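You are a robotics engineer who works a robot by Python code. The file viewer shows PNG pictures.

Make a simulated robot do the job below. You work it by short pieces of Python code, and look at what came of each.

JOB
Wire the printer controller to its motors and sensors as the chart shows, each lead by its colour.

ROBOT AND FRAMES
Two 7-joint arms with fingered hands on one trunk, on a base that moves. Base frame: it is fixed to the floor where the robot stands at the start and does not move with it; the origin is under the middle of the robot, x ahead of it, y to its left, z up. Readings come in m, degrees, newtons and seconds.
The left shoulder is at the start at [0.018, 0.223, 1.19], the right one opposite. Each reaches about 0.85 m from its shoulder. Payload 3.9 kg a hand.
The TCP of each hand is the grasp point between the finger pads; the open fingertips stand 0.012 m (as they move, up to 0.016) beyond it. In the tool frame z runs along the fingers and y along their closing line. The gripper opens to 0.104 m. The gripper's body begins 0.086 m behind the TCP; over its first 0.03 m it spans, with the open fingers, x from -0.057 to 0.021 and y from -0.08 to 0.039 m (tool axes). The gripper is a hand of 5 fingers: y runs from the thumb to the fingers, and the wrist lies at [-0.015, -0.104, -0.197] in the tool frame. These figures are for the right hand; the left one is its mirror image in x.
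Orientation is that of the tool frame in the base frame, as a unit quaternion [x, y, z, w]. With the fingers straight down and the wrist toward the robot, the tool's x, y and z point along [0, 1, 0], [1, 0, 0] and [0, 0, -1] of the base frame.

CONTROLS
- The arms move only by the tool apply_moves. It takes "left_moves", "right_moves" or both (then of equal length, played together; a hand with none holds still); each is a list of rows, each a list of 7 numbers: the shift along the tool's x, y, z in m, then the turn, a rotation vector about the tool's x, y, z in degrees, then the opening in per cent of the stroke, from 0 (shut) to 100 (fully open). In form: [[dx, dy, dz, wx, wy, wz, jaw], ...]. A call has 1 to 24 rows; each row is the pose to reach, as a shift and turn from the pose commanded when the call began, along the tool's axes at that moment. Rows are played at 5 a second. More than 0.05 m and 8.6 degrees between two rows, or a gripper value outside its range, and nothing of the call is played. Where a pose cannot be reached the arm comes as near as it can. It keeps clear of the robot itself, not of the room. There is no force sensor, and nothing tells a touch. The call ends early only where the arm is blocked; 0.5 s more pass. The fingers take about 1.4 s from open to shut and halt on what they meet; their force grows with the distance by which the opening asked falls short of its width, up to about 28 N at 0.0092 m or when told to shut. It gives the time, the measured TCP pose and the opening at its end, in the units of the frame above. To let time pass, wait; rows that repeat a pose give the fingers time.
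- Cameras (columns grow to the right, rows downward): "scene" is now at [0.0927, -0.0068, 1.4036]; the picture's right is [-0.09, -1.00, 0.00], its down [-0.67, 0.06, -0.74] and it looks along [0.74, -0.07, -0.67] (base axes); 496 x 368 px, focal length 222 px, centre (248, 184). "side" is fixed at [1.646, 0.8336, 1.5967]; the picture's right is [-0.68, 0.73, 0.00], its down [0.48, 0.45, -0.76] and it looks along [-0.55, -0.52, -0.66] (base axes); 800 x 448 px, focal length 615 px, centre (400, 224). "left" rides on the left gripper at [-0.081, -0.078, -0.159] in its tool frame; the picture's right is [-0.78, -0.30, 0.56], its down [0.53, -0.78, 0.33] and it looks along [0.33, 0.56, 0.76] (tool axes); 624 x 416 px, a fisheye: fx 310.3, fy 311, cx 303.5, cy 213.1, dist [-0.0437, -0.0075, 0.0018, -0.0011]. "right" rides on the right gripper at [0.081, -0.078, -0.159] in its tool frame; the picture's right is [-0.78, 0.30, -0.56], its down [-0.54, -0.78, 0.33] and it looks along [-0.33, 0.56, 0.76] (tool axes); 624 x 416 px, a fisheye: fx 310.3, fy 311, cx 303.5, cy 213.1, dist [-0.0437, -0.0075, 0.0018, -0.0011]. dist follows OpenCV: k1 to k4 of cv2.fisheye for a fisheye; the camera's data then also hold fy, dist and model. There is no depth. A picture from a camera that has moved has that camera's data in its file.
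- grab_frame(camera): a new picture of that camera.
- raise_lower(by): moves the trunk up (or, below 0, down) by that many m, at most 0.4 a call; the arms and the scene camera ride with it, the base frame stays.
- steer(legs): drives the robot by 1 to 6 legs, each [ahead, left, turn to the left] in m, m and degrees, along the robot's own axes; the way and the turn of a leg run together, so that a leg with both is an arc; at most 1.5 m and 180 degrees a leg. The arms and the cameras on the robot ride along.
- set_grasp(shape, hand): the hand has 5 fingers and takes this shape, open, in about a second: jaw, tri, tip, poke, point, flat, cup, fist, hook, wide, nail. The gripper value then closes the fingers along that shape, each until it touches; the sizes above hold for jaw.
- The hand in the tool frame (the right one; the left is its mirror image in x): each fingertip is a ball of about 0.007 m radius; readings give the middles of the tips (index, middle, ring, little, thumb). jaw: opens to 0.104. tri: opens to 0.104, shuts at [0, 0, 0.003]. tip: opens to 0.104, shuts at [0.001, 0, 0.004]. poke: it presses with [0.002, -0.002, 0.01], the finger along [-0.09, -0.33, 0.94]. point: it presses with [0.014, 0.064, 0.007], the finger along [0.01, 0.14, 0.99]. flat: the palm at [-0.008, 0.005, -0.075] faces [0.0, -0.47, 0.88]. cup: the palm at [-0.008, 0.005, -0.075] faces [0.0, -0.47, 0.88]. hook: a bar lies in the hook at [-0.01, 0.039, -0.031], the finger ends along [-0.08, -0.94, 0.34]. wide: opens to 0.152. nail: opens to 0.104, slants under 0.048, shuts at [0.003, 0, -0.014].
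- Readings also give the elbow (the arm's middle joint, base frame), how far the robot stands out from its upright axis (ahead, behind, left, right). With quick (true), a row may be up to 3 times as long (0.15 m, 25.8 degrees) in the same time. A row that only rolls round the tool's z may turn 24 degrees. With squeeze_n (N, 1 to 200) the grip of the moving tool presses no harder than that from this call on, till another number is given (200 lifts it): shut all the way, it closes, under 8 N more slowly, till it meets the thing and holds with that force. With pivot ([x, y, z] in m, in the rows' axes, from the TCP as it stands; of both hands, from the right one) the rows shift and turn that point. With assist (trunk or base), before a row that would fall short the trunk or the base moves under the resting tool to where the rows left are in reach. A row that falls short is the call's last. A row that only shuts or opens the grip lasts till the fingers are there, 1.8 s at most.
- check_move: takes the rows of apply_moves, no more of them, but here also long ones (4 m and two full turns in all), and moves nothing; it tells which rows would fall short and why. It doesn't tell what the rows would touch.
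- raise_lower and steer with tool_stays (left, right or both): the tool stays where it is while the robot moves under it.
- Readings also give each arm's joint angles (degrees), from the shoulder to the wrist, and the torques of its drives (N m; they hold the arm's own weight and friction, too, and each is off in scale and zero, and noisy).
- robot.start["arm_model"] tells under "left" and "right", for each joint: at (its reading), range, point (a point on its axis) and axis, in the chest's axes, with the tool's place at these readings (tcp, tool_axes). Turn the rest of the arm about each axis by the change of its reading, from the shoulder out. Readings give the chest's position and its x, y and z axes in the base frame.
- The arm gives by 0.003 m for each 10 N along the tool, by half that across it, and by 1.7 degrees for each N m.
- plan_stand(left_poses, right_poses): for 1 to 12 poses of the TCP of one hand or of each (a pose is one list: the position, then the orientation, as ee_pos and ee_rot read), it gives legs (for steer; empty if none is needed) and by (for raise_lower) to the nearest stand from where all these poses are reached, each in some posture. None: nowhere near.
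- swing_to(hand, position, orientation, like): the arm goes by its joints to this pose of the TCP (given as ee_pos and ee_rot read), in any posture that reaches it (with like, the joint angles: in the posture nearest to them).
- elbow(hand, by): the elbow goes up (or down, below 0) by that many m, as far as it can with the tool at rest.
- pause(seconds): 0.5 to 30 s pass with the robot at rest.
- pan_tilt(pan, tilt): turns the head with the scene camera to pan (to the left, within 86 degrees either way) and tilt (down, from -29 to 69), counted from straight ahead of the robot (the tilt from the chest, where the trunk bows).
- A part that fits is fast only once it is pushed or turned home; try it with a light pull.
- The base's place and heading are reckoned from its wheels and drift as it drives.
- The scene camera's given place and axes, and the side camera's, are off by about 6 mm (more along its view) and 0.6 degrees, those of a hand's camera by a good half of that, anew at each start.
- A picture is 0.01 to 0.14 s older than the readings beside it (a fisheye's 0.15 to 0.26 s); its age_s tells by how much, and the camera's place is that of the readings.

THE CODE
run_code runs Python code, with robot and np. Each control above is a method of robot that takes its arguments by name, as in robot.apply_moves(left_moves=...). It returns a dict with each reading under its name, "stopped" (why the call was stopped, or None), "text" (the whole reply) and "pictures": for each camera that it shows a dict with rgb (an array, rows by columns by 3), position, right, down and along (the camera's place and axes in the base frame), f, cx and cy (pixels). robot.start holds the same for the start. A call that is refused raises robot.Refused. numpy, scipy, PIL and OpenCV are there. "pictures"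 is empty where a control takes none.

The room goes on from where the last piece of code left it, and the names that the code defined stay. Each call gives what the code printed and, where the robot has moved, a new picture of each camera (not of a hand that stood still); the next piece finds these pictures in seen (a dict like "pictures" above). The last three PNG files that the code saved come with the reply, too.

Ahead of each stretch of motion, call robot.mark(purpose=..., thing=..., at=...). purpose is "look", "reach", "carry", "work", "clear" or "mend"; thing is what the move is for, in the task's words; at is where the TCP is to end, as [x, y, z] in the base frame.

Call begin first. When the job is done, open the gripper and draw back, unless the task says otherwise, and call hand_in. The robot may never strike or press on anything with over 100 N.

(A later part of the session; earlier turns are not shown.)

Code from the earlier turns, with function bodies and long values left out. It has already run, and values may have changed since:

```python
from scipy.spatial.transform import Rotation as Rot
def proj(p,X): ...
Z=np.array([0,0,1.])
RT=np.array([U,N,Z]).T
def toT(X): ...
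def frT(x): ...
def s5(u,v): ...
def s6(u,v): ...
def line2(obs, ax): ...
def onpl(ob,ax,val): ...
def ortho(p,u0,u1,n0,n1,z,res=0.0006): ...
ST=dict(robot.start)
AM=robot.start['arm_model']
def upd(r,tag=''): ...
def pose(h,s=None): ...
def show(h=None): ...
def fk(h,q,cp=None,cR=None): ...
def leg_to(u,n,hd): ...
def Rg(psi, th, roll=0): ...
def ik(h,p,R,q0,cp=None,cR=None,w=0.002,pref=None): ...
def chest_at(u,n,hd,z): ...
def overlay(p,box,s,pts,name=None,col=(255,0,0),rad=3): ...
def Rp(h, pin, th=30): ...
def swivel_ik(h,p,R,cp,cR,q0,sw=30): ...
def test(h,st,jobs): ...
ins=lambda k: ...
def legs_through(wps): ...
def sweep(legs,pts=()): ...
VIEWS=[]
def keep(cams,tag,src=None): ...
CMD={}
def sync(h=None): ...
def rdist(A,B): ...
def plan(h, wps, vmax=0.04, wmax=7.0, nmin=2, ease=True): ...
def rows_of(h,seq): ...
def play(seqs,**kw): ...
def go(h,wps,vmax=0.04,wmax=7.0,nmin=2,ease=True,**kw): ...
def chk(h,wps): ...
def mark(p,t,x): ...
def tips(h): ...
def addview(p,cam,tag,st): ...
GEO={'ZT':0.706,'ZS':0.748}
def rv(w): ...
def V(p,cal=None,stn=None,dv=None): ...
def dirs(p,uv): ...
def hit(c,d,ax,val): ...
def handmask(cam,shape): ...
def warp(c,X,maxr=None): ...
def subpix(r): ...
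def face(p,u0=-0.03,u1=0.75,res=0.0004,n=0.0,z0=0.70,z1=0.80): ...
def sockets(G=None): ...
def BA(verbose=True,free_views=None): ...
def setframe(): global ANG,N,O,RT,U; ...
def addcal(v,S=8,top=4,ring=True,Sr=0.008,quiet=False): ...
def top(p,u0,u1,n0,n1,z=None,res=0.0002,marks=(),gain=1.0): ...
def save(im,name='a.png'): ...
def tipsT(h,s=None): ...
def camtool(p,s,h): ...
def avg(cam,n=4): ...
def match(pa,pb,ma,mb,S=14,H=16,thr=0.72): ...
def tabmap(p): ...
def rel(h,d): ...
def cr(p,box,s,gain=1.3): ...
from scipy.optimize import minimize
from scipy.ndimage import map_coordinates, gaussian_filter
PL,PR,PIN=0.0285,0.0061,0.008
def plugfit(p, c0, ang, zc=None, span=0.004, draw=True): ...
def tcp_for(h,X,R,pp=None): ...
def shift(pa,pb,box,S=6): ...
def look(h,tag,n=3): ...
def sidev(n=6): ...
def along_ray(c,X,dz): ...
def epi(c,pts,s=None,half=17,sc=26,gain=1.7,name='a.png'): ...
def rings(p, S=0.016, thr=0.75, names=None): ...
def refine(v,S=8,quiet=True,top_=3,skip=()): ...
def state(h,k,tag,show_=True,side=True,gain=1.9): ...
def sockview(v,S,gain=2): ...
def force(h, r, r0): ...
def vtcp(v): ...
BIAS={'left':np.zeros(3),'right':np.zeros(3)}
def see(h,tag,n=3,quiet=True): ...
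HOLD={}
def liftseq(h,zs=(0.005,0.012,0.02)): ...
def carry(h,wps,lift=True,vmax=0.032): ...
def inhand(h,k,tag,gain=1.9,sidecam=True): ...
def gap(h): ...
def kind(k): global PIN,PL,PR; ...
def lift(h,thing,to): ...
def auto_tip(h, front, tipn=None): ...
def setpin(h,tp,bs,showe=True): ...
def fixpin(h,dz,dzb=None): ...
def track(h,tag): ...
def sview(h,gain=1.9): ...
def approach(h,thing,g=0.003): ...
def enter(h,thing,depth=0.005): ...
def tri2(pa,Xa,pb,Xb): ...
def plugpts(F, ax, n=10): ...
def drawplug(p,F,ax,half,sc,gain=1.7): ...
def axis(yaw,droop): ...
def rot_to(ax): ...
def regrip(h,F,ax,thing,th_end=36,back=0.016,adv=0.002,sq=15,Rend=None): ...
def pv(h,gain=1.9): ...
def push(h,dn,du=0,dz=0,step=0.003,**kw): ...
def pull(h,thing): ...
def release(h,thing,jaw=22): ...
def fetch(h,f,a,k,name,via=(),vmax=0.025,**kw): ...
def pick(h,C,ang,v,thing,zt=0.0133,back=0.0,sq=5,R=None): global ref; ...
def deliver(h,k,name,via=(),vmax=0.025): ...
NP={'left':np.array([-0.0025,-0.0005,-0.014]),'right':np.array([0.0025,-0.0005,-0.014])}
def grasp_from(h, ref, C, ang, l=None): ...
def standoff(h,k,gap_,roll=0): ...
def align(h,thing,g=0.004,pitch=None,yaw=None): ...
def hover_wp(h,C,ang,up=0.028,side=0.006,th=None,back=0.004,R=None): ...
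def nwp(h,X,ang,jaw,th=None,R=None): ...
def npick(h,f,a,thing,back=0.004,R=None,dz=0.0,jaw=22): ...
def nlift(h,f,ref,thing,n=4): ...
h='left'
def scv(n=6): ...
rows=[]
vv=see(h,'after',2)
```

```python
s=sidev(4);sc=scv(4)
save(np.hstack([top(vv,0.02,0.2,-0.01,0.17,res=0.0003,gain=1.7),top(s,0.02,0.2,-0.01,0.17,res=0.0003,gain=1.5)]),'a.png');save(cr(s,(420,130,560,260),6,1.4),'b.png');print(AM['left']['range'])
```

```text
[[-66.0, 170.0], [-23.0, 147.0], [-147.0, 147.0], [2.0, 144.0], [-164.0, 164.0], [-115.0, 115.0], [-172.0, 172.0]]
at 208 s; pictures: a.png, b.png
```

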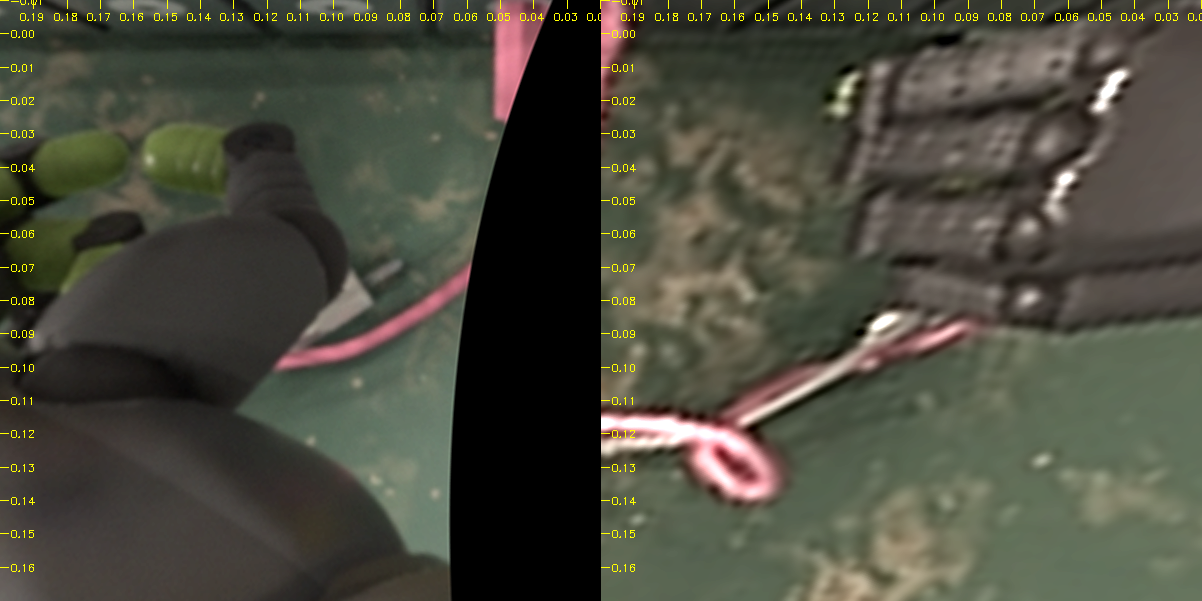

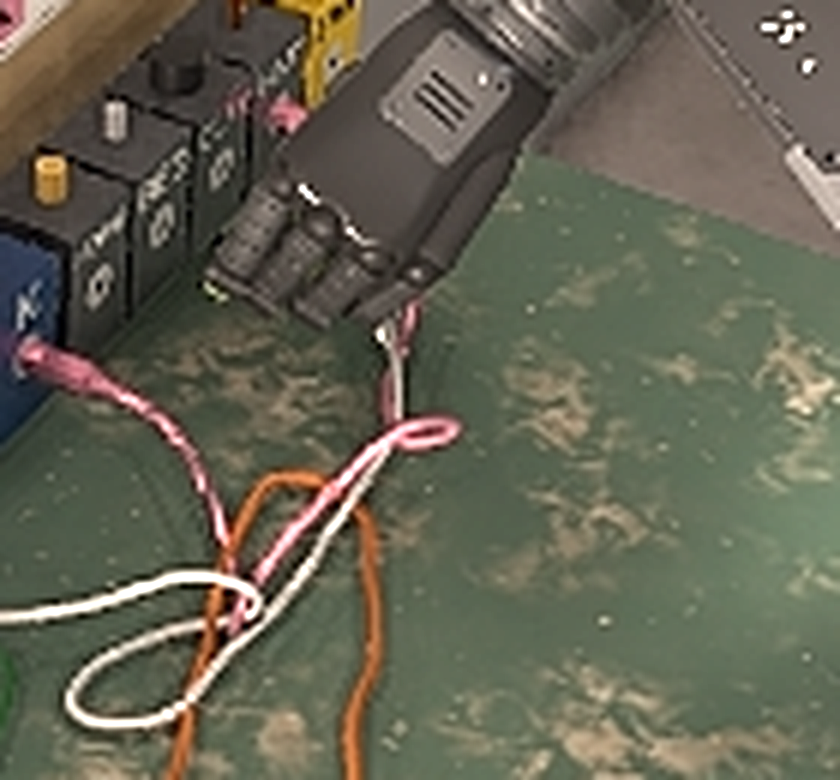

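```python
THN=18
C=np.array([0.104,0.084,GEO['ZT']+0.006]);hw=hover_wp(h,C,212,up=0.034,side=0.008);mark('mend','fallen white plug',hw[0])
wps=[nwp(h,[0.125,0.06,0.757],245,22,th=25),hw];chk(h,wps)
r=go(h,wps,vmax=0.03,wmax=7);a=see(h,'hoverW2b');f2=plugfit(a,C[:2],212,span=0.006);save(f2[2],'b.png');show(h);save(top(a,0.02,0.2,-0.01,0.17,res=0.0003,gain=1.7),'a.png')
```

```text
every row is in reach
 left T [0.1023 0.0926 0.7252] err mm [-1.   1.5  0.1] deg 0.14 w 0.022 t 211.1
 seen TCP [0.1022 0.0913 0.7257] -cmd mm [-1.1  0.2  0.7] rot [-0.  -0.   0.4] rings 10
 plug [0.105  0.08   0.7048] pin 209.7 score 0.5
left T [0.1023 0.0926 0.7252] w 0.022 q [22.1, 19.7, -6.1, 101.3, -7.5, -86.0, 73.2] elb [0.2922 0.4405 0.8024]
base [0.0792 0.7335] -120.5 chest [0.077  0.7301 1.0979] stop None t 211.1
at 211 s; pictures: scene, left, side, b.png, a.png
```

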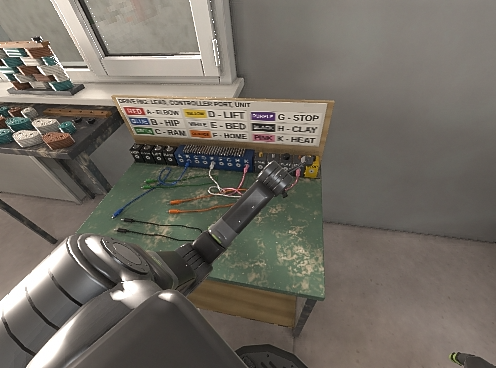

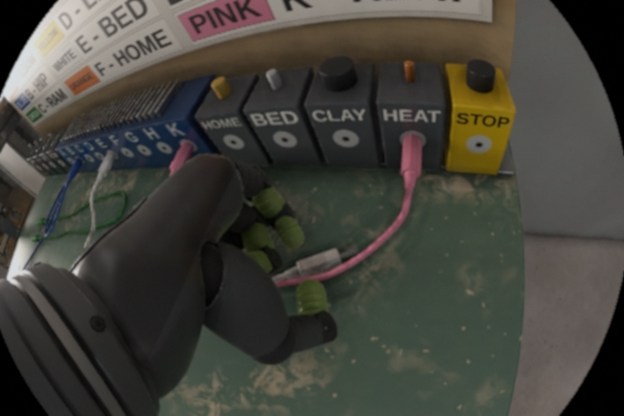

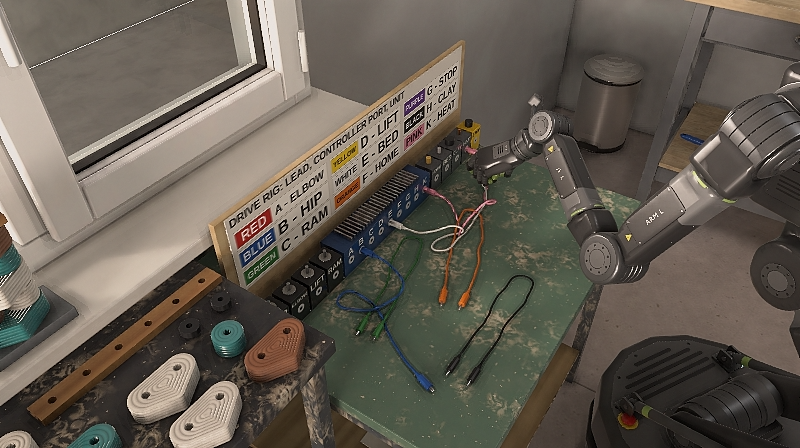

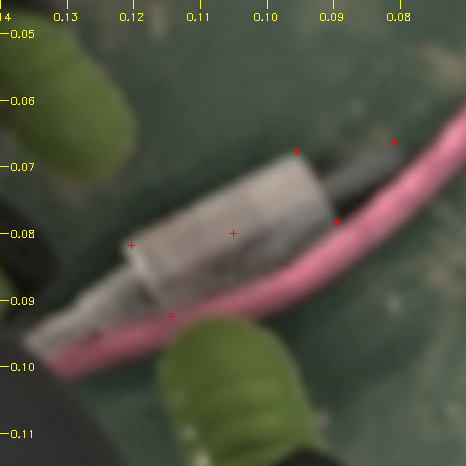

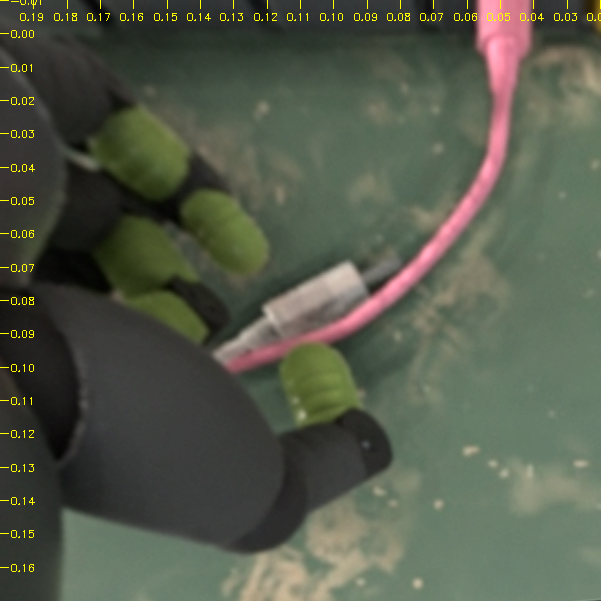

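```python
def npick(h,f,a,thing,back=0.004,R=None,dz=0.0,jaw=22,path=((0,0.014),(0,0.005),(0,0)),purpose='reach'):
    # path: (offset toward the thumb, height) of the rows on the way down
    C,ang=f[0],f[1];R=Rp(h,ang,THN) if R is None else R;d=np.array([np.cos(np.radians(ang)),np.sin(np.radians(ang)),0])
    G=C-d*back;G[2]=GEO['ZT']+0.0065+dz;b=0.6*a['bias']+0.4*BIAS[h];p=frT(G-b)-R@NP[h];mark(purpose,thing,p);r0=dict(ST)
    seq=[(p+Z*z-R[:,1]*o,R,jaw) for o,z in path];r=play({h:seq});print(' table force',force(h,r,r0));p=seq[-1][0]
    r=play({h:[(p,R,0),(p,R,0)]},squeeze_n=5);print(' gap',gap(h));ref=see(h,'ref',2)
    p_,R_=vtcp(ref);T_=np.array([p_+R_@np.array(t) for t in ST[h+'_fingertips']]);print(' tips z',((T_[[0,4],2]-GEO['ZT'])*1000).round(1),'gap now',gap(h))
    return ref
ref=npick(h,f2,a,'fallen white plug',path=((-0.008,0.027),(-0.0115,0.019),(-0.011,0.0125),(-0.006,0.007),(-0.0025,0.002),(-0.002,0)),purpose='mend')
f3=plugfit(ref,f2[0][:2],f2[1],span=0.003);save(f3[2],'b.png');save(cr(ref,(225,185,405,345),5,1.6),'a.png')
```

```text
left T [0.1097 0.0794 0.6958] err mm [0.4 0.8 4.8] deg 0.16 w 0.0235 t 212.7
 table force [ 0.9 -1.3 -9.2]
 left T [0.1089 0.0796 0.6941] err mm [-0.4  1.   3.1] deg 0.22 w 0.0078 t 214.8
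 gap 0.023
 seen TCP [0.1081 0.0796 0.6945] -cmd mm [-1.2  1.   3.6] rot [-0.1  0.1  0. ] rings 11
 tips z [ 9.7 11.2] gap now 0.023
 plug [0.1036 0.0827 0.7048] pin 211.6 score 0.52
at 215 s; pictures: scene, left, side, b.png, a.png
```

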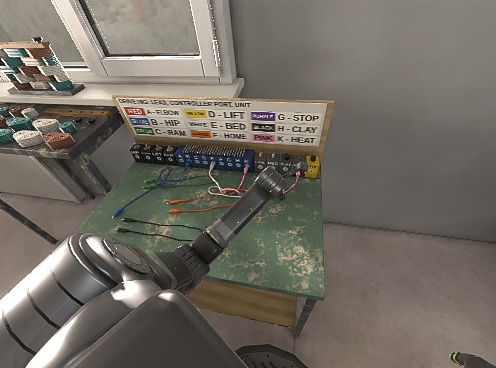

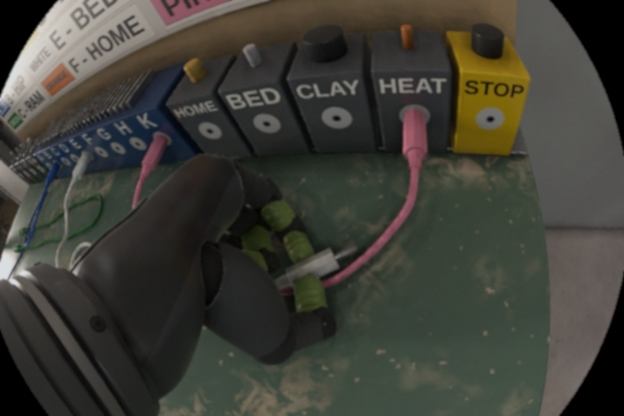

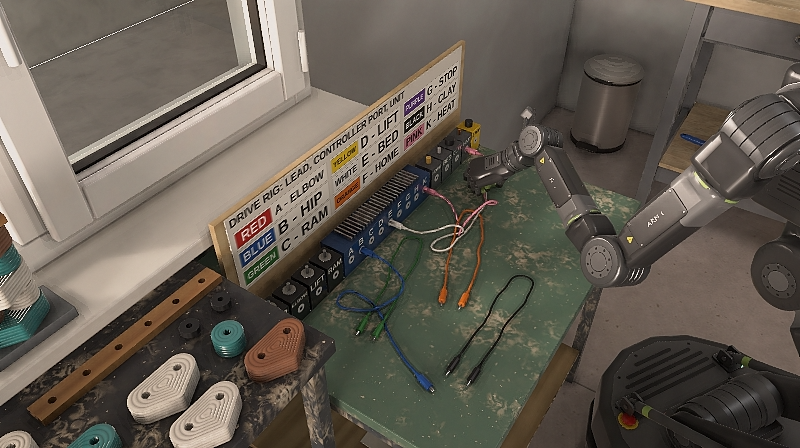

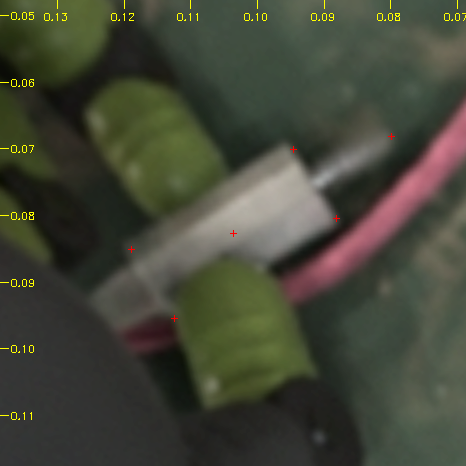

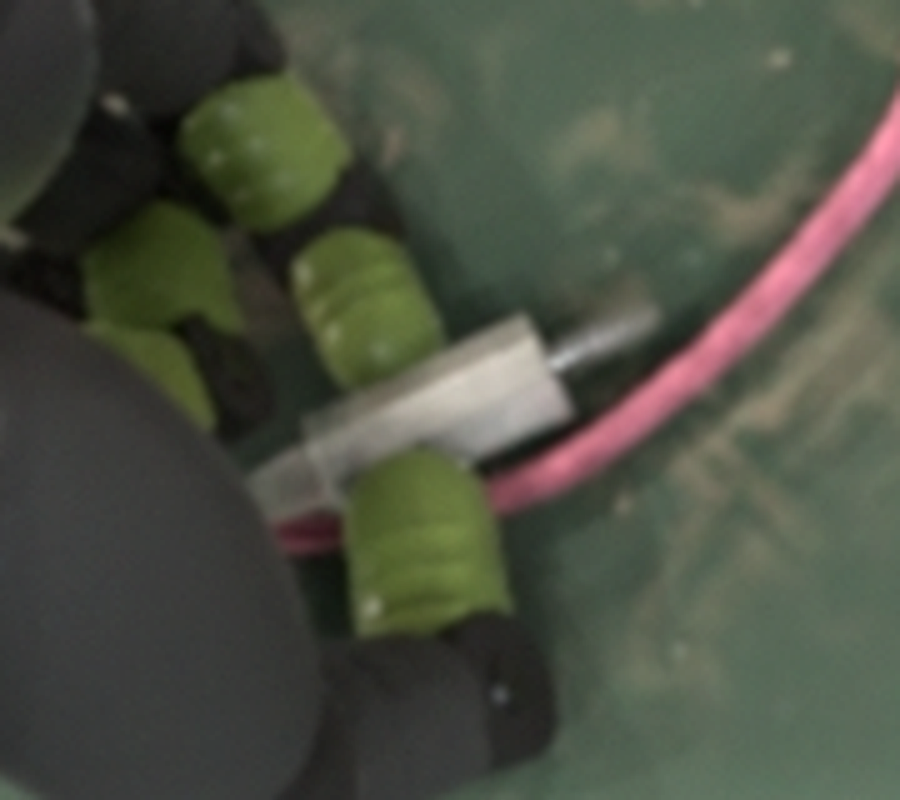

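```python
X1=np.array([0.140,0.056,GEO['ZT']+0.0065]);b_=BIAS[h]
wps=[(rel(h,[0,0,0.011]),CMD[h][1],0),nwp(h,np.array([0.125,0.066,GEO['ZT']+0.0185])-b_,235,0),nwp(h,X1+[0,0,0.009]-b_,264,0),nwp(h,X1+[0,0,0.003]-b_,265,0)]
mark('mend','fallen white plug',wps[-1][0]);r0=dict(ST);r=go(h,wps,vmax=0.012,wmax=7,ease=False);print(gap(h))
a=see(h,'setdown',1);save(cr(a,(225,185,405,345),5,1.9),'a.png');p_,R_=vtcp(a);T_=np.array([p_+R_@np.array(t) for t in ST[h+'_fingertips']]);print(' tips z',((T_[[0,4],2]-GEO['ZT'])*1000).round(1))
```

```text
left T [0.1408 0.0537 0.6954] err mm [-1.   0.1  0.8] deg 0.28 w 0.0048 t 217.7
0.0221
 seen TCP [0.1405 0.0536 0.696 ] -cmd mm [-1.3 -0.   1.4] rot [-0.3 -0.1 -0.1] rings 4
 tips z [ 9.9 12.6]
at 218 s; pictures: scene, left, side, a.png
```

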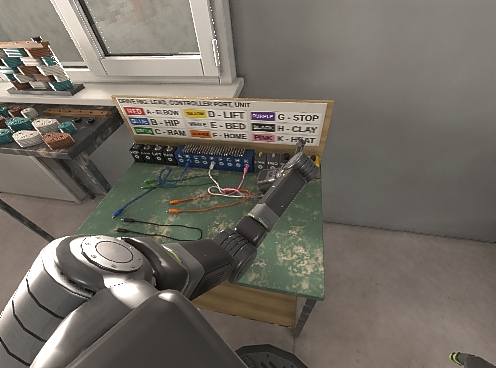

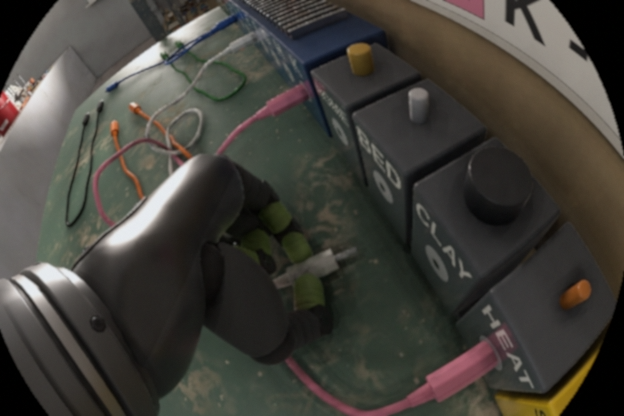

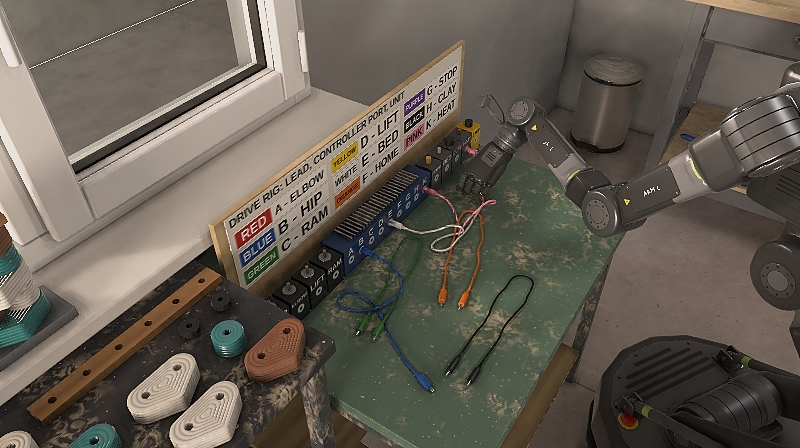

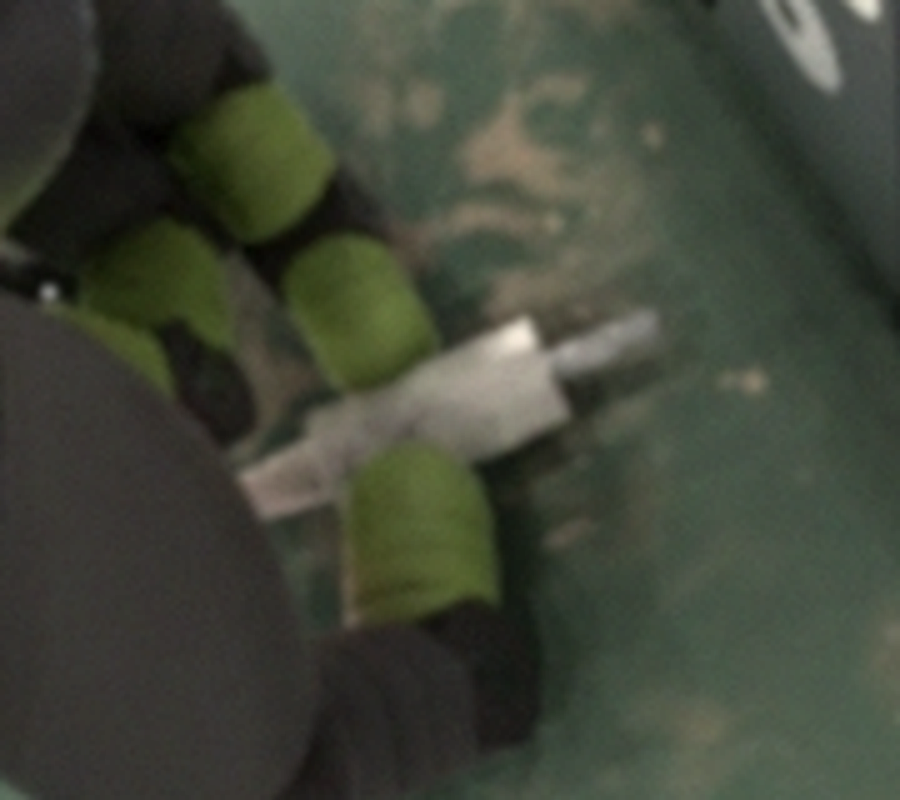

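```python
R=CMD[h][1];p=rel(h,[0,0,-0.003]);mark('mend','fallen white plug',p);r0=dict(ST)
r=play({h:[(CMD[h][0],R,17),(p,R,18)]});print(force(h,r,r0),gap(h),ST[h+'_fingertips'][0],ST[h+'_fingertips'][4])
o_=see(h,'open',1);p_,R_=vtcp(o_);T_=np.array([p_+R_@np.array(t) for t in ST[h+'_fingertips']]);print(' tips z',((T_[[0,4],2]-GEO['ZT'])*1000).round(1))
r=play({h:[(p,R,0),(p,R,0)]},squeeze_n=5);print(force(h,r,r0),gap(h),ST[h+'_fingertips'][0],ST[h+'_fingertips'][4]);ref=see(h,'ref',2)
p_,R_=vtcp(ref);T_=np.array([p_+R_@np.array(t) for t in ST[h+'_fingertips']]);print(' tips z',((T_[[0,4],2]-GEO['ZT'])*1000).round(1),'gap now',gap(h))
f3=plugfit(ref,(0.139,0.052),268,span=0.004);save(f3[2],'b.png');save(np.hstack([cr(x,(245,205,385,335),5,1.9) for x in(o_,ref)]),'a.png')
```

```text
left T [0.1401 0.0542 0.6919] err mm [-1.8  0.5  0.3] deg 0.26 w 0.0178 t 223.4
[ 1.6 -0.5  0.1] 0.0299 [-0.0027, 0.0125, -0.0152] [-0.0031, -0.0173, -0.0172]
 seen TCP [0.1395 0.0543 0.6927] -cmd mm [-2.4  0.7  1.1] rot [-0.2 -0.1 -0.2] rings 4
 tips z [ 9.2 11.2]
 left T [0.1412 0.0546 0.6932] err mm [-0.7  0.9  1.6] deg 0.28 w 0.0114 t 224.5
[ 0.6 -1.  -0.9] 0.0245 [-0.0023, 0.0109, -0.0137] [-0.0029, -0.0135, -0.0163]
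 seen TCP [0.1406 0.0545 0.6934] -cmd mm [-1.2  0.9  1.8] rot [-0.3 -0.1 -0.1] rings 4
 tips z [ 8.3 10.9] gap now 0.0245
 plug [0.1396 0.0527 0.7048] pin 251.8 score 0.5
at 225 s; pictures: scene, left, side, b.png, a.png
```

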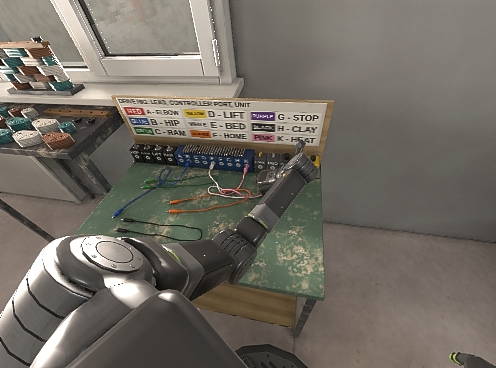

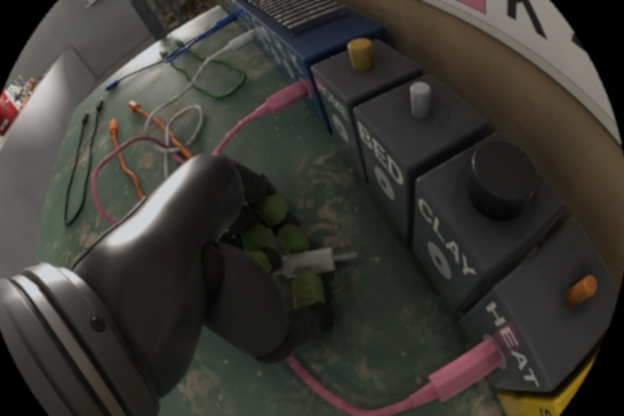

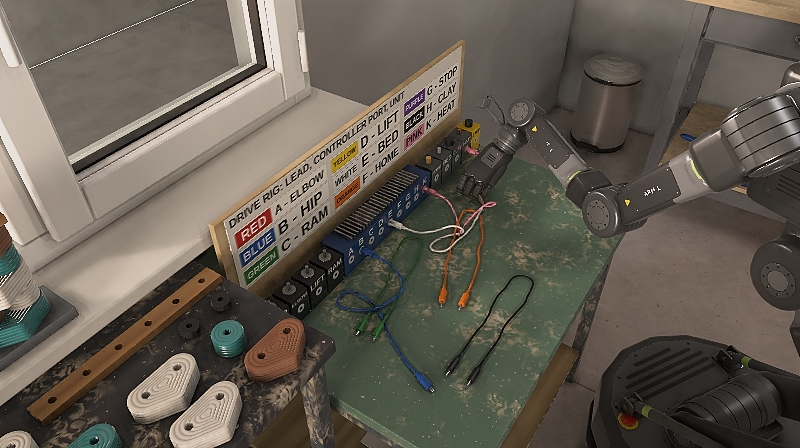

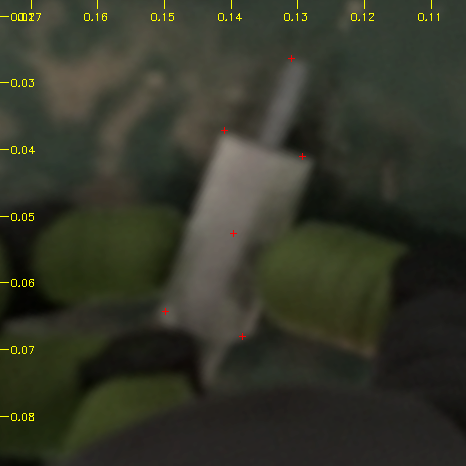

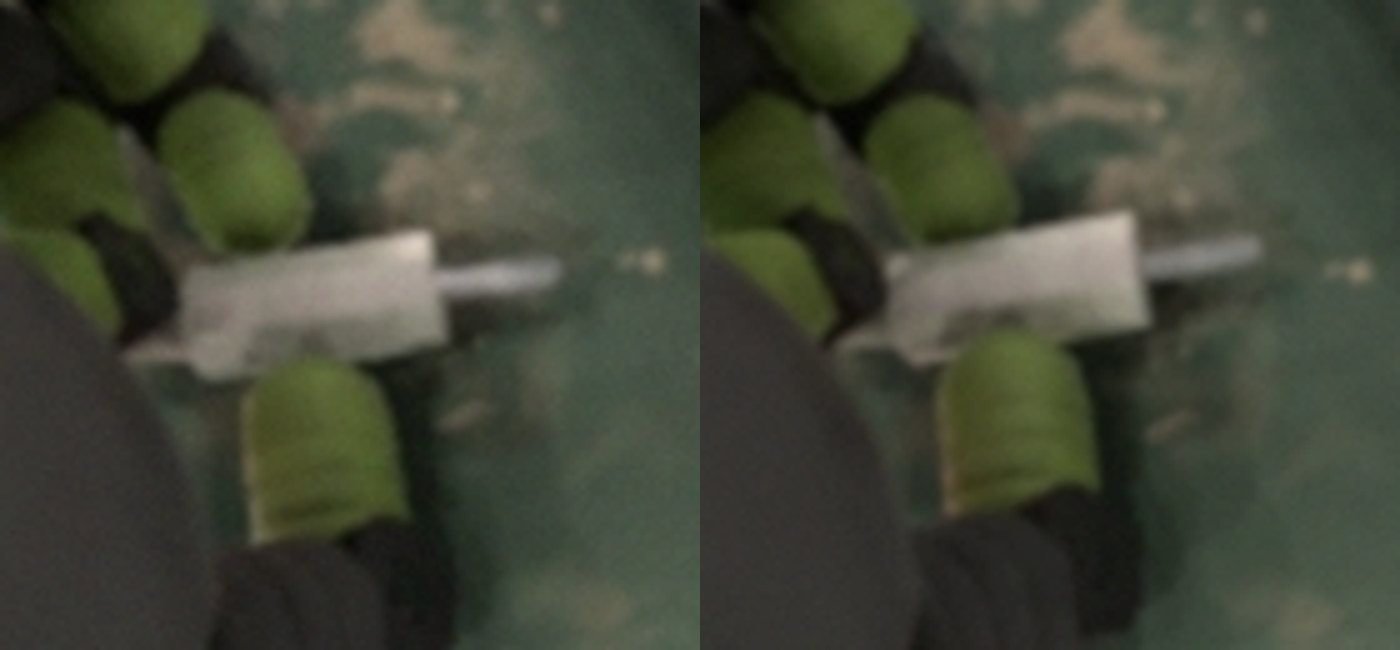

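```python
def tz(h,v):
    p_,R_=vtcp(v);T_=np.array([p_+R_@np.array(t) for t in v['st'][h+'_fingertips']]);print(' tips z',((T_[[0,4],2]-GEO['ZT'])*1000).round(1),'gap',gap(h),v['st'][h+'_fingertips'][0],v['st'][h+'_fingertips'][4])
ang=253;R=Rp(h,ang,THN);d=np.array([np.cos(np.radians(ang)),np.sin(np.radians(ang)),0]);G=f3[0]-d*0.004;G[2]=GEO['ZT']+0.0065-0.002
p=frT(G-BIAS[h])-R@NP[h];mark('mend','fallen white plug',p);r0=dict(ST)
r=play({h:[(rel(h,[0,0,0.002]),CMD[h][1],22),(p+Z*0.004,Rp(h,259,THN),24),(p+Z*0.003,R,24),(p,R,24)]});print(force(h,r,r0))
o_=see(h,'open',1);tz(h,o_)
r=play({h:[(p,R,0),(p,R,0)]},squeeze_n=5);print(force(h,r,r0));ref=see(h,'ref',2);tz(h,ref)
f3=plugfit(ref,f3[0][:2],253,span=0.004);save(f3[2],'b.png');save(np.hstack([cr(x,(245,205,385,335),5,1.9) for x in(o_,ref)]),'a.png')
```

```text
left T [0.1416 0.0545 0.6933] err mm [-0.6  0.4  3.7] deg 0.29 w 0.0281 t 225.9
[-0.2  0.3 -3.8]
 seen TCP [0.1408 0.0543 0.6929] -cmd mm [-1.4  0.2  3.3] rot [-0.2 -0.1  0. ] rings 4
 tips z [8.4 9.9] gap 0.0398 [-0.0028, 0.0185, -0.0141] [-0.0026, -0.0213, -0.0159]
 left T [0.1401 0.0544 0.6929] err mm [-2.1  0.3  3.3] deg 0.48 w 0.0145 t 227.1
[ 1.2 -1.3 -3.5]
 seen TCP [0.1396 0.0544 0.692 ] -cmd mm [-2.6  0.3  2.4] rot [-0.3 -0.2 -0.1] rings 4
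 tips z [ 8.2 10. ] gap 0.0257 [-0.0026, 0.0119, -0.0149] [-0.003, -0.0137, -0.0168]
 plug [0.1389 0.055  0.7048] pin 247.8 score 0.54
at 227 s; pictures: scene, left, side, b.png, a.png
```

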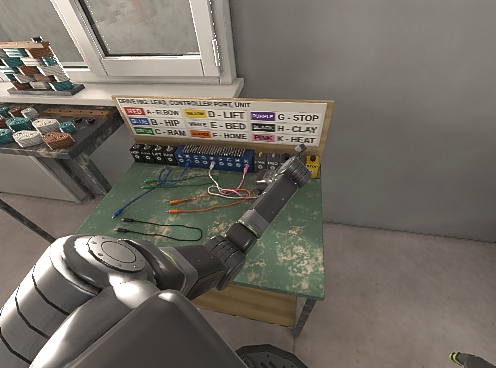

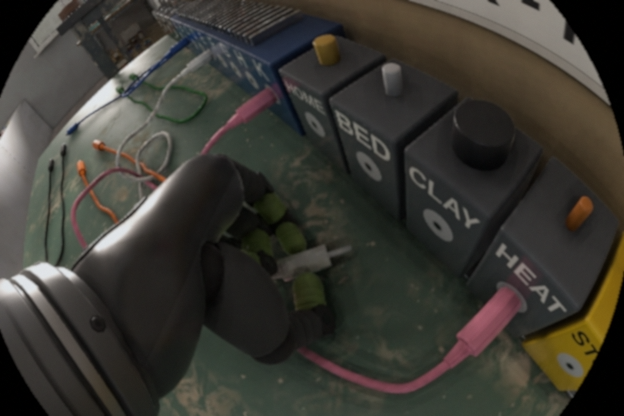

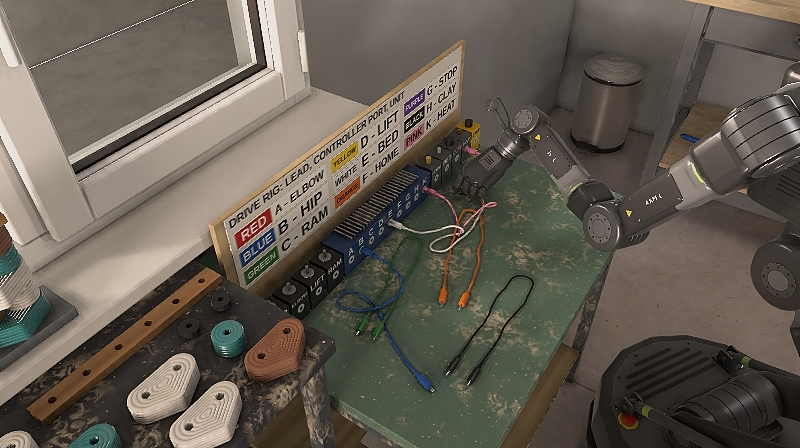

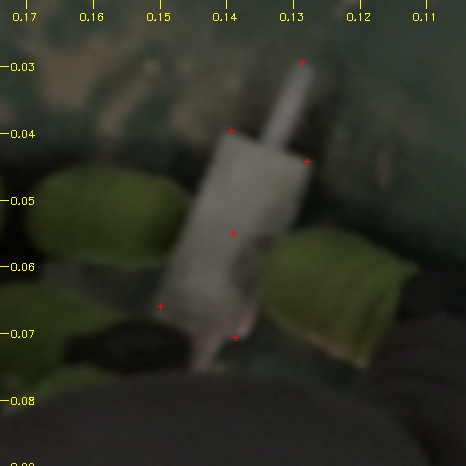

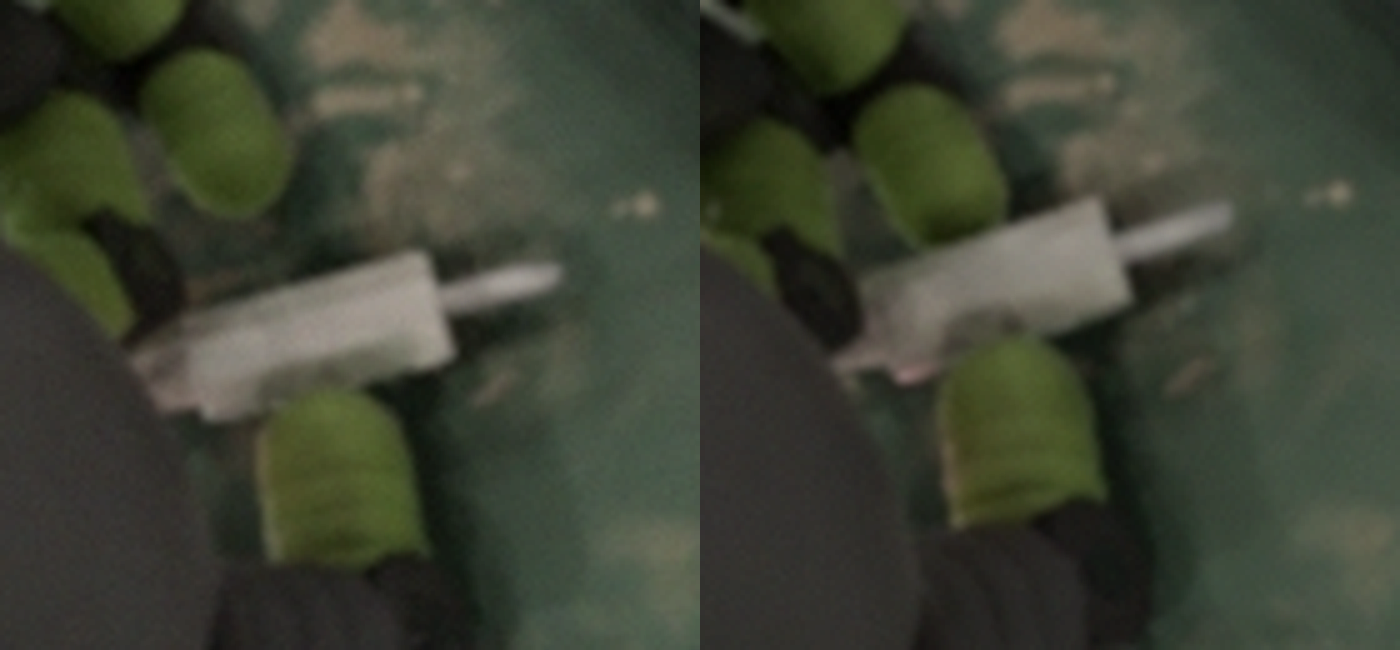

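```python
def sv1(n=2):
    p,_=avg('side',n);p.update(cam='side',stance=-1,id=-5);return p
def inhand(h,k,tag,gain=1.9):
    s=sv1(1);v=see(h,tag,1);c=V(v);S=sockets()[k];H=HOLD[h];zc=c['position'][2]-H['hp'];H.update(v=v,zc=zc,k=k,s=s)
    print(' socket',S,'assumed plug z',round(zc,4),'gap',gap(h),ST[h+'_fingertips'][0],ST[h+'_fingertips'][4])
    p,Rt=vtcp(v);C=p+Rt@H['pt'];ax=Rt@H['at'];T=C+ax*(PL/2+PIN);B=C+ax*PL/2;print(' predicted tip-socket',((T-S)*1000).round(1),'yaw,pitch',np.degrees([np.arctan2(ax[0],-ax[1]),np.arcsin(ax[2])]).round(1))
    im=top(v,S[0]-0.025,S[0]+0.025,-0.008,0.056,z=zc,res=0.0001,gain=gain,marks=[S,along_ray(c,T,zc-T[2]),along_ray(c,B,zc-B[2])])[:624];H['org']=(S[0]+0.025,-0.008)
    e=epi(c,[along_ray(c,T,zc-T[2]),along_ray(c,B,zc-B[2])],s=s,half=13,sc=24,name=None);save(np.hstack([im,e]));return v
grasp_from(h,ref,f3[0],f3[1]);H=HOLD[h];so=standoff(h,'BED',0.008);mark('carry','white plug to BED',so[0])
s0=[(rel(h,[0,0,z]),CMD[h][1],0) for z in(0.008,0.016,0.024)];c0=CMD[h];CMD[h]=s0[-1][:2];s1=plan(h,[so],vmax=0.01,wmax=6,ease=False);CMD[h]=c0
r=play({h:s0+s1});print(gap(h));v=inhand(h,'BED','BED1')
```

```text
in tool [-0.0037 -0.0007 -0.0123] [-0.9461 -0.0888  0.3114]
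 left T [0.1414 0.0357 0.7247] err mm [-1.7  0.5 -1.6] deg 0.2 w 0.0097 t 229.5
0.0253
 seen TCP [0.1445 0.0367 0.7238] -cmd mm [ 1.4  1.6 -2.5] rot [ 0.7  0.2 -0.3] rings 0
 socket [0.1409 0.     0.7388] assumed plug z 0.7368 gap 0.0253 [-0.0033, 0.0117, -0.0133] [-0.0031, -0.0135, -0.0158]
 predicted tip-socket [ 2.8  9.1 -2.6] yaw,pitch [-0.3 -0.9]
at 231 s; pictures: scene, left, side, a.png
```

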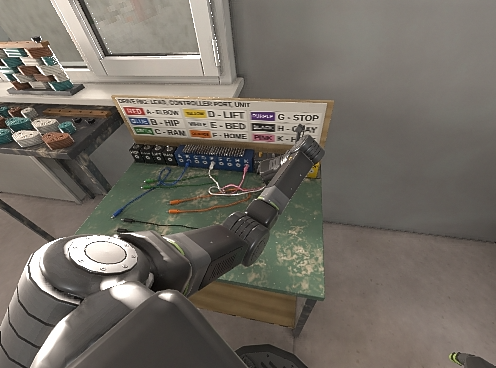

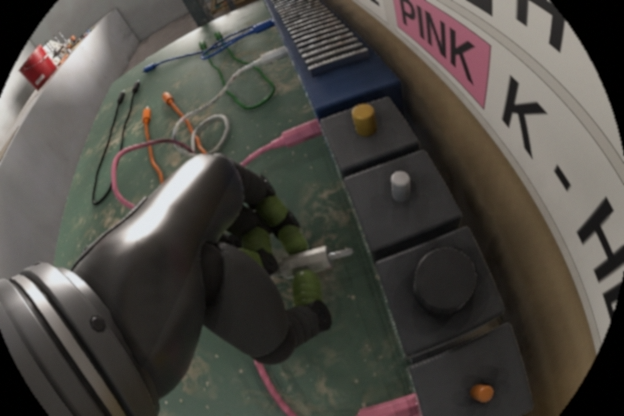

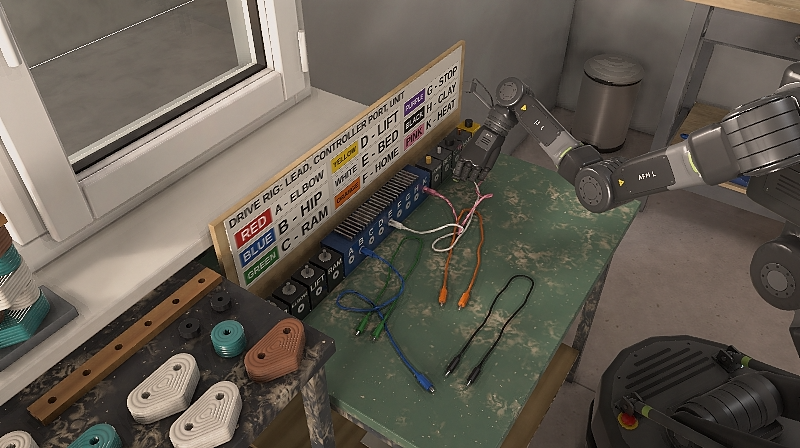

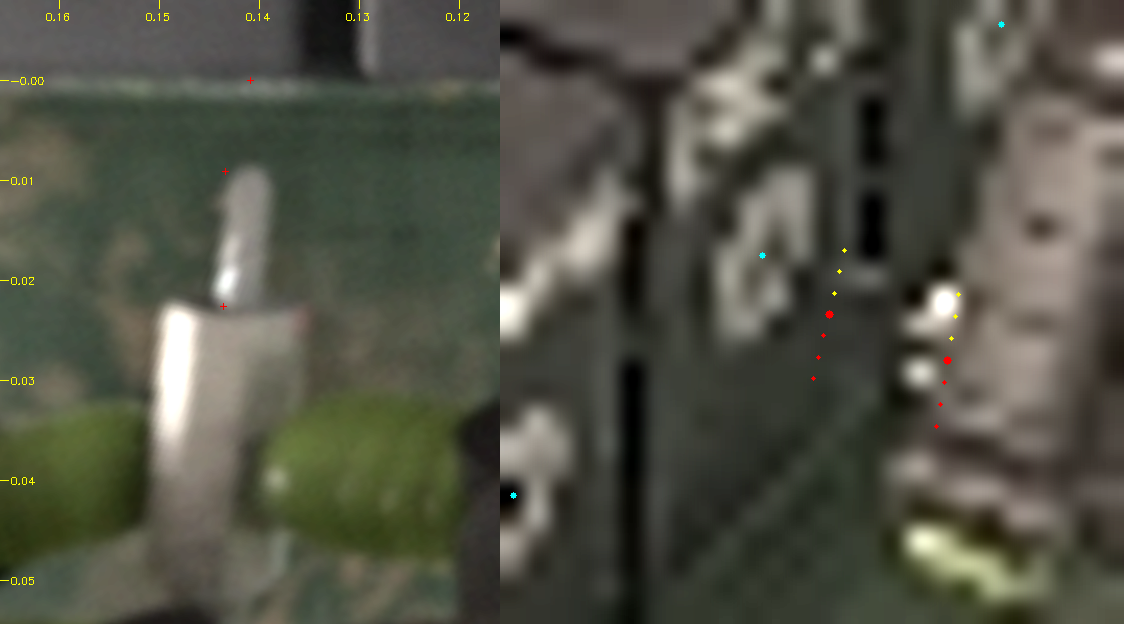

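```python
s=sv1(3);v=see(h,'BED2',2,quiet=False);H.update(v=v,s=s);c=V(v);print(c['position'],gap(h));S=sockets()['BED'];zc=H['zc']=c['position'][2]-H['hp']
im=top(v,S[0]-0.025,S[0]+0.025,-0.008,0.056,z=zc,res=0.0001,gain=1.9,marks=[S])[:624]
setpin(h,(249,166),(239,309),showe=False);e=epi(c,[H['tip'],H['base']],s=s,half=13,sc=24,name=None,gain=2.2);save(np.hstack([im,e]))
save(np.hstack([top(x,0.06,0.22,-0.06,0.02,z=0.778,res=0.0003,gain=1.5) for x in(v,VIEWS[89])]),'b.png')
```

```text
dv [-1.4 -1.2  1.5 -2.5 -1.5  9.4] tab [18, 18, 12] {}
 seen TCP [0.1444 0.0368 0.7239] -cmd mm [ 1.2  1.6 -2.4] rot [ 0.6  0.3 -0.3] rings 0
[0.0716 0.0041 0.8947] 0.0253
at 237 s; pictures: a.png, b.png
```

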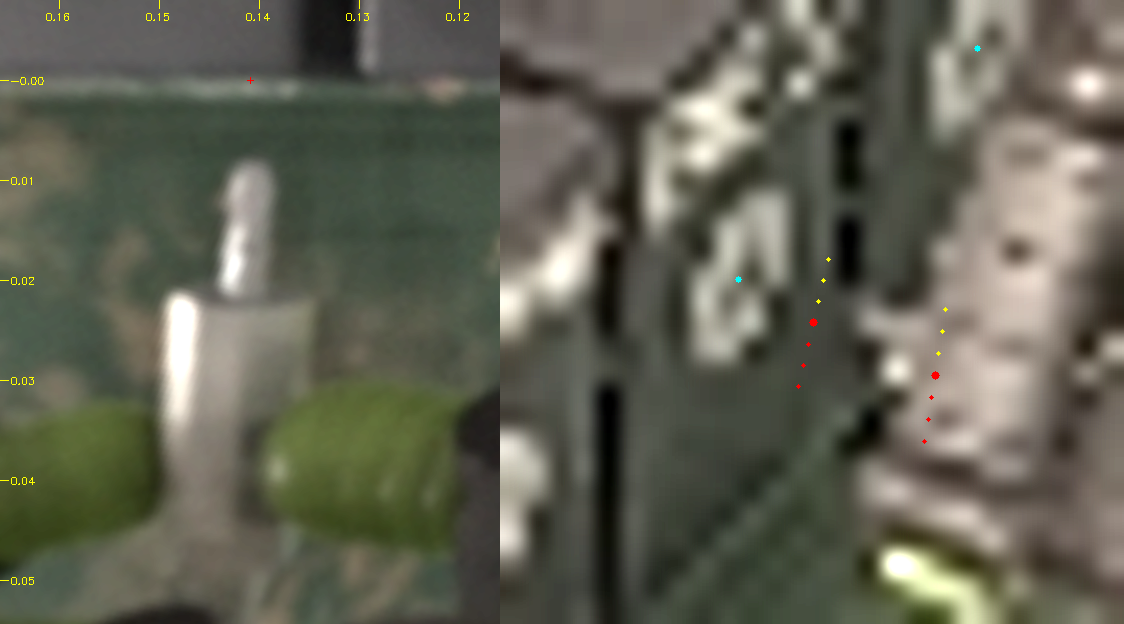

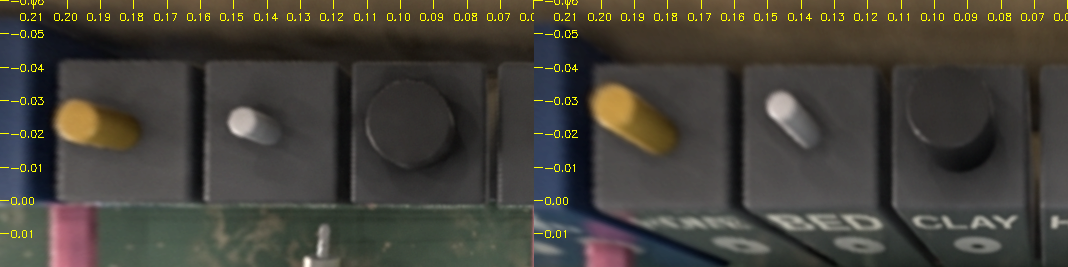

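```python
def gmag(p):
    g=np.log(gaussian_filter(p['rgb'].astype(np.float32),(0.6,0.6,0))+12);gy,gx=np.gradient(g,axis=(0,1));return gx,gy
def follow(h,v0,v1,span=6):
    # how the held plug's front half moved in the hand picture from v0 to v1 (edges of its outline only)
    H=HOLD[h];c=V(v0);T=c['position']+c['R']@H['tipc'];B=c['position']+c['R']@H['basec'];ax=(T-B)/np.linalg.norm(T-B);e=np.cross(ax,B-c['position']);e/=np.linalg.norm(e);rp=0.00175 if PIN>0.01 else 0.0025
    P=[];Nn=[]
    for sg in(-1,1):
        for t in np.linspace(0.001,PIN-0.002,8): P.append(B+ax*t+e*sg*rp);Nn.append(e)
        for t in np.linspace(0.001,0.009,7): P.append(B-ax*t+e*sg*PR);Nn.append(e)
        for t in(0.0033,0.004,0.0047,0.0054): P.append(B+e*sg*t);Nn.append(ax)
    for t in(-0.0006,0,0.0006): P.append(T+e*t);Nn.append(ax)
    P=np.array(P);q=proj(c,P);nq=proj(c,P+np.array(Nn)*0.001)-q;nq/=np.linalg.norm(nq,axis=1)[:,None];qb=proj(c,B);qt=proj(c,T)
    def best(v):
        gx,gy=gmag(v)
        def tf(x,q):
            a_=np.radians(x[2]);return (q-qb)@np.array([[np.cos(a_),np.sin(a_)],[-np.sin(a_),np.cos(a_)]])+qb+x[:2]
        def sc_(x):
            w=tf(x,q);g=np.stack([map_coordinates(gx[...,k],[w[:,1],w[:,0]],order=1)*nq[:,0]+map_coordinates(gy[...,k],[w[:,1],w[:,0]],order=1)*nq[:,1] for k in range(3)],1)
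            return -np.mean(np.sqrt(np.linalg.norm(g,axis=1)))+0.0003*(x[0]**2+x[1]**2)+0.0001*x[2]**2
        gs=np.arange(-span,span+.1,1.0);x=min((np.array([i,j,k]) for i in gs for j in gs for k in(-5,0,5.)),key=sc_)
        r=minimize(sc_,x,method='Nelder-Mead',options=dict(initial_simplex=x+np.r_[np.zeros((1,3)),np.diag([.5,.5,2])],xatol=.02,fatol=1e-6));return tf(r.x,qt),tf(r.x,qb),-r.fun,r.x
    t0,b0,s0,x0=best(v0);t1,b1,s1,x1=best(v1);print(' follow',x0.round(1),x1.round(1),round(s0,2),round(s1,2))
    return dirs(v1,qt+t1-t0)[0]*np.linalg.norm(H['tipc']),dirs(v1,qb+b1-b0)[0]*np.linalg.norm(H['basec'])
setpin(h,(252,160),(242,299),showe=False);fixpin(h,2.8,1.0)
import time;t_=time.time();tc,bc=follow(h,v,VIEWS[v['id']-1]);print((tc-H['tipc'])*1000,(bc-H['basec'])*1000,time.time()-t_)
```

```text
tip-socket [-1.4  7.9  1. ]
 follow [-0.2 -0.7  2.1] [-1.8 -0.8  2.9] 0.53 0.54
[-0.8287  0.1712  0.1142] [-0.8949 -0.0144  0.0766] 0.35545992851257324
at 237 s; pictures: none, as the robot has not moved
```

```python
def goin(h,thing,yaw,pitch,depth=0.0065,corr=(0,0,0),g=0.0025,fresh=True,raise_=0.0):
    H=HOLD[h];v0=H['v'];c=V(v0);S=sockets()[H['k']]
    if fresh:
        v1=look(h,'fresh',1);H['tipc'],H['basec']=follow(h,v0,v1,span=4)
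    T=c['position']+c['R']@H['tipc']+np.array(corr);print(' tip-socket',((T-S)*1000).round(1))
    Q=rot_to(axis(yaw,pitch)).T;p,_=vtcp(v0);b=v0['bias'];w=Rot.from_matrix(Q).as_rotvec();R0_=CMD[h][1]
    n=max(3,int(np.ceil(np.degrees(np.linalg.norm(w))/5)));seq=[]
    for i in range(1,n+1):
        t=i/n;tl=min(1,1.4*t);Qi=rv(w*tl);Ti=T+(S+[0,g,0]-T)*[tl,t,tl];seq.append((frT(Ti+Qi@(p-T)-b),RT@Qi@RT.T@R0_,0))
    pe,Re,_=seq[-1]
    for t in(.3,.65,1): seq.append((pe+RT@np.array([0,-(g+depth)*t,raise_*max(0,t-.3)/.7]),Re,0))
    mark('work',thing,seq[-1][0]);H['r0']=dict(ST);r=play({h:seq});H['F']=force(h,r,H['r0']);print(' force',H['F'],'gap',gap(h))
    v=see(h,'in',1);c=V(v);H['v']=v;H['e']=c['position']+c['R']@H['tipc']-S;H['b']=c['position']+c['R']@H['basec'];print(' tip-socket',(H['e']*1000).round(1))
    save(np.hstack([sview(h),epi(c,[S+H['e'],H['b']],s=sv1(1),half=15,sc=19,name=None)]))
goin(h,'white plug into BED',yaw=-5,pitch=5,corr=(-0.0005,0,0),raise_=0.0005)
```

```text
follow [-0.2 -0.7  2.1] [-0.8  1.5  1.2] 0.53 0.52
 tip-socket [-2.7  8.6  0.7]
 left T [0.1425 0.0216 0.7286] err mm [-0.9 -0.1 -0. ] deg 0.07 w 0.0084 t 242.6
 force [-0.6 -0.6  1.7] gap 0.0233
 seen TCP [0.1487 0.026  0.722 ] -cmd mm [ 5.4  4.4 -6.7] rot [ 1.  -0.4 -0.3] rings 0
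 tip-socket [ 4.5 -3.8 -4. ]
at 243 s; pictures: scene, left, side, a.png
```

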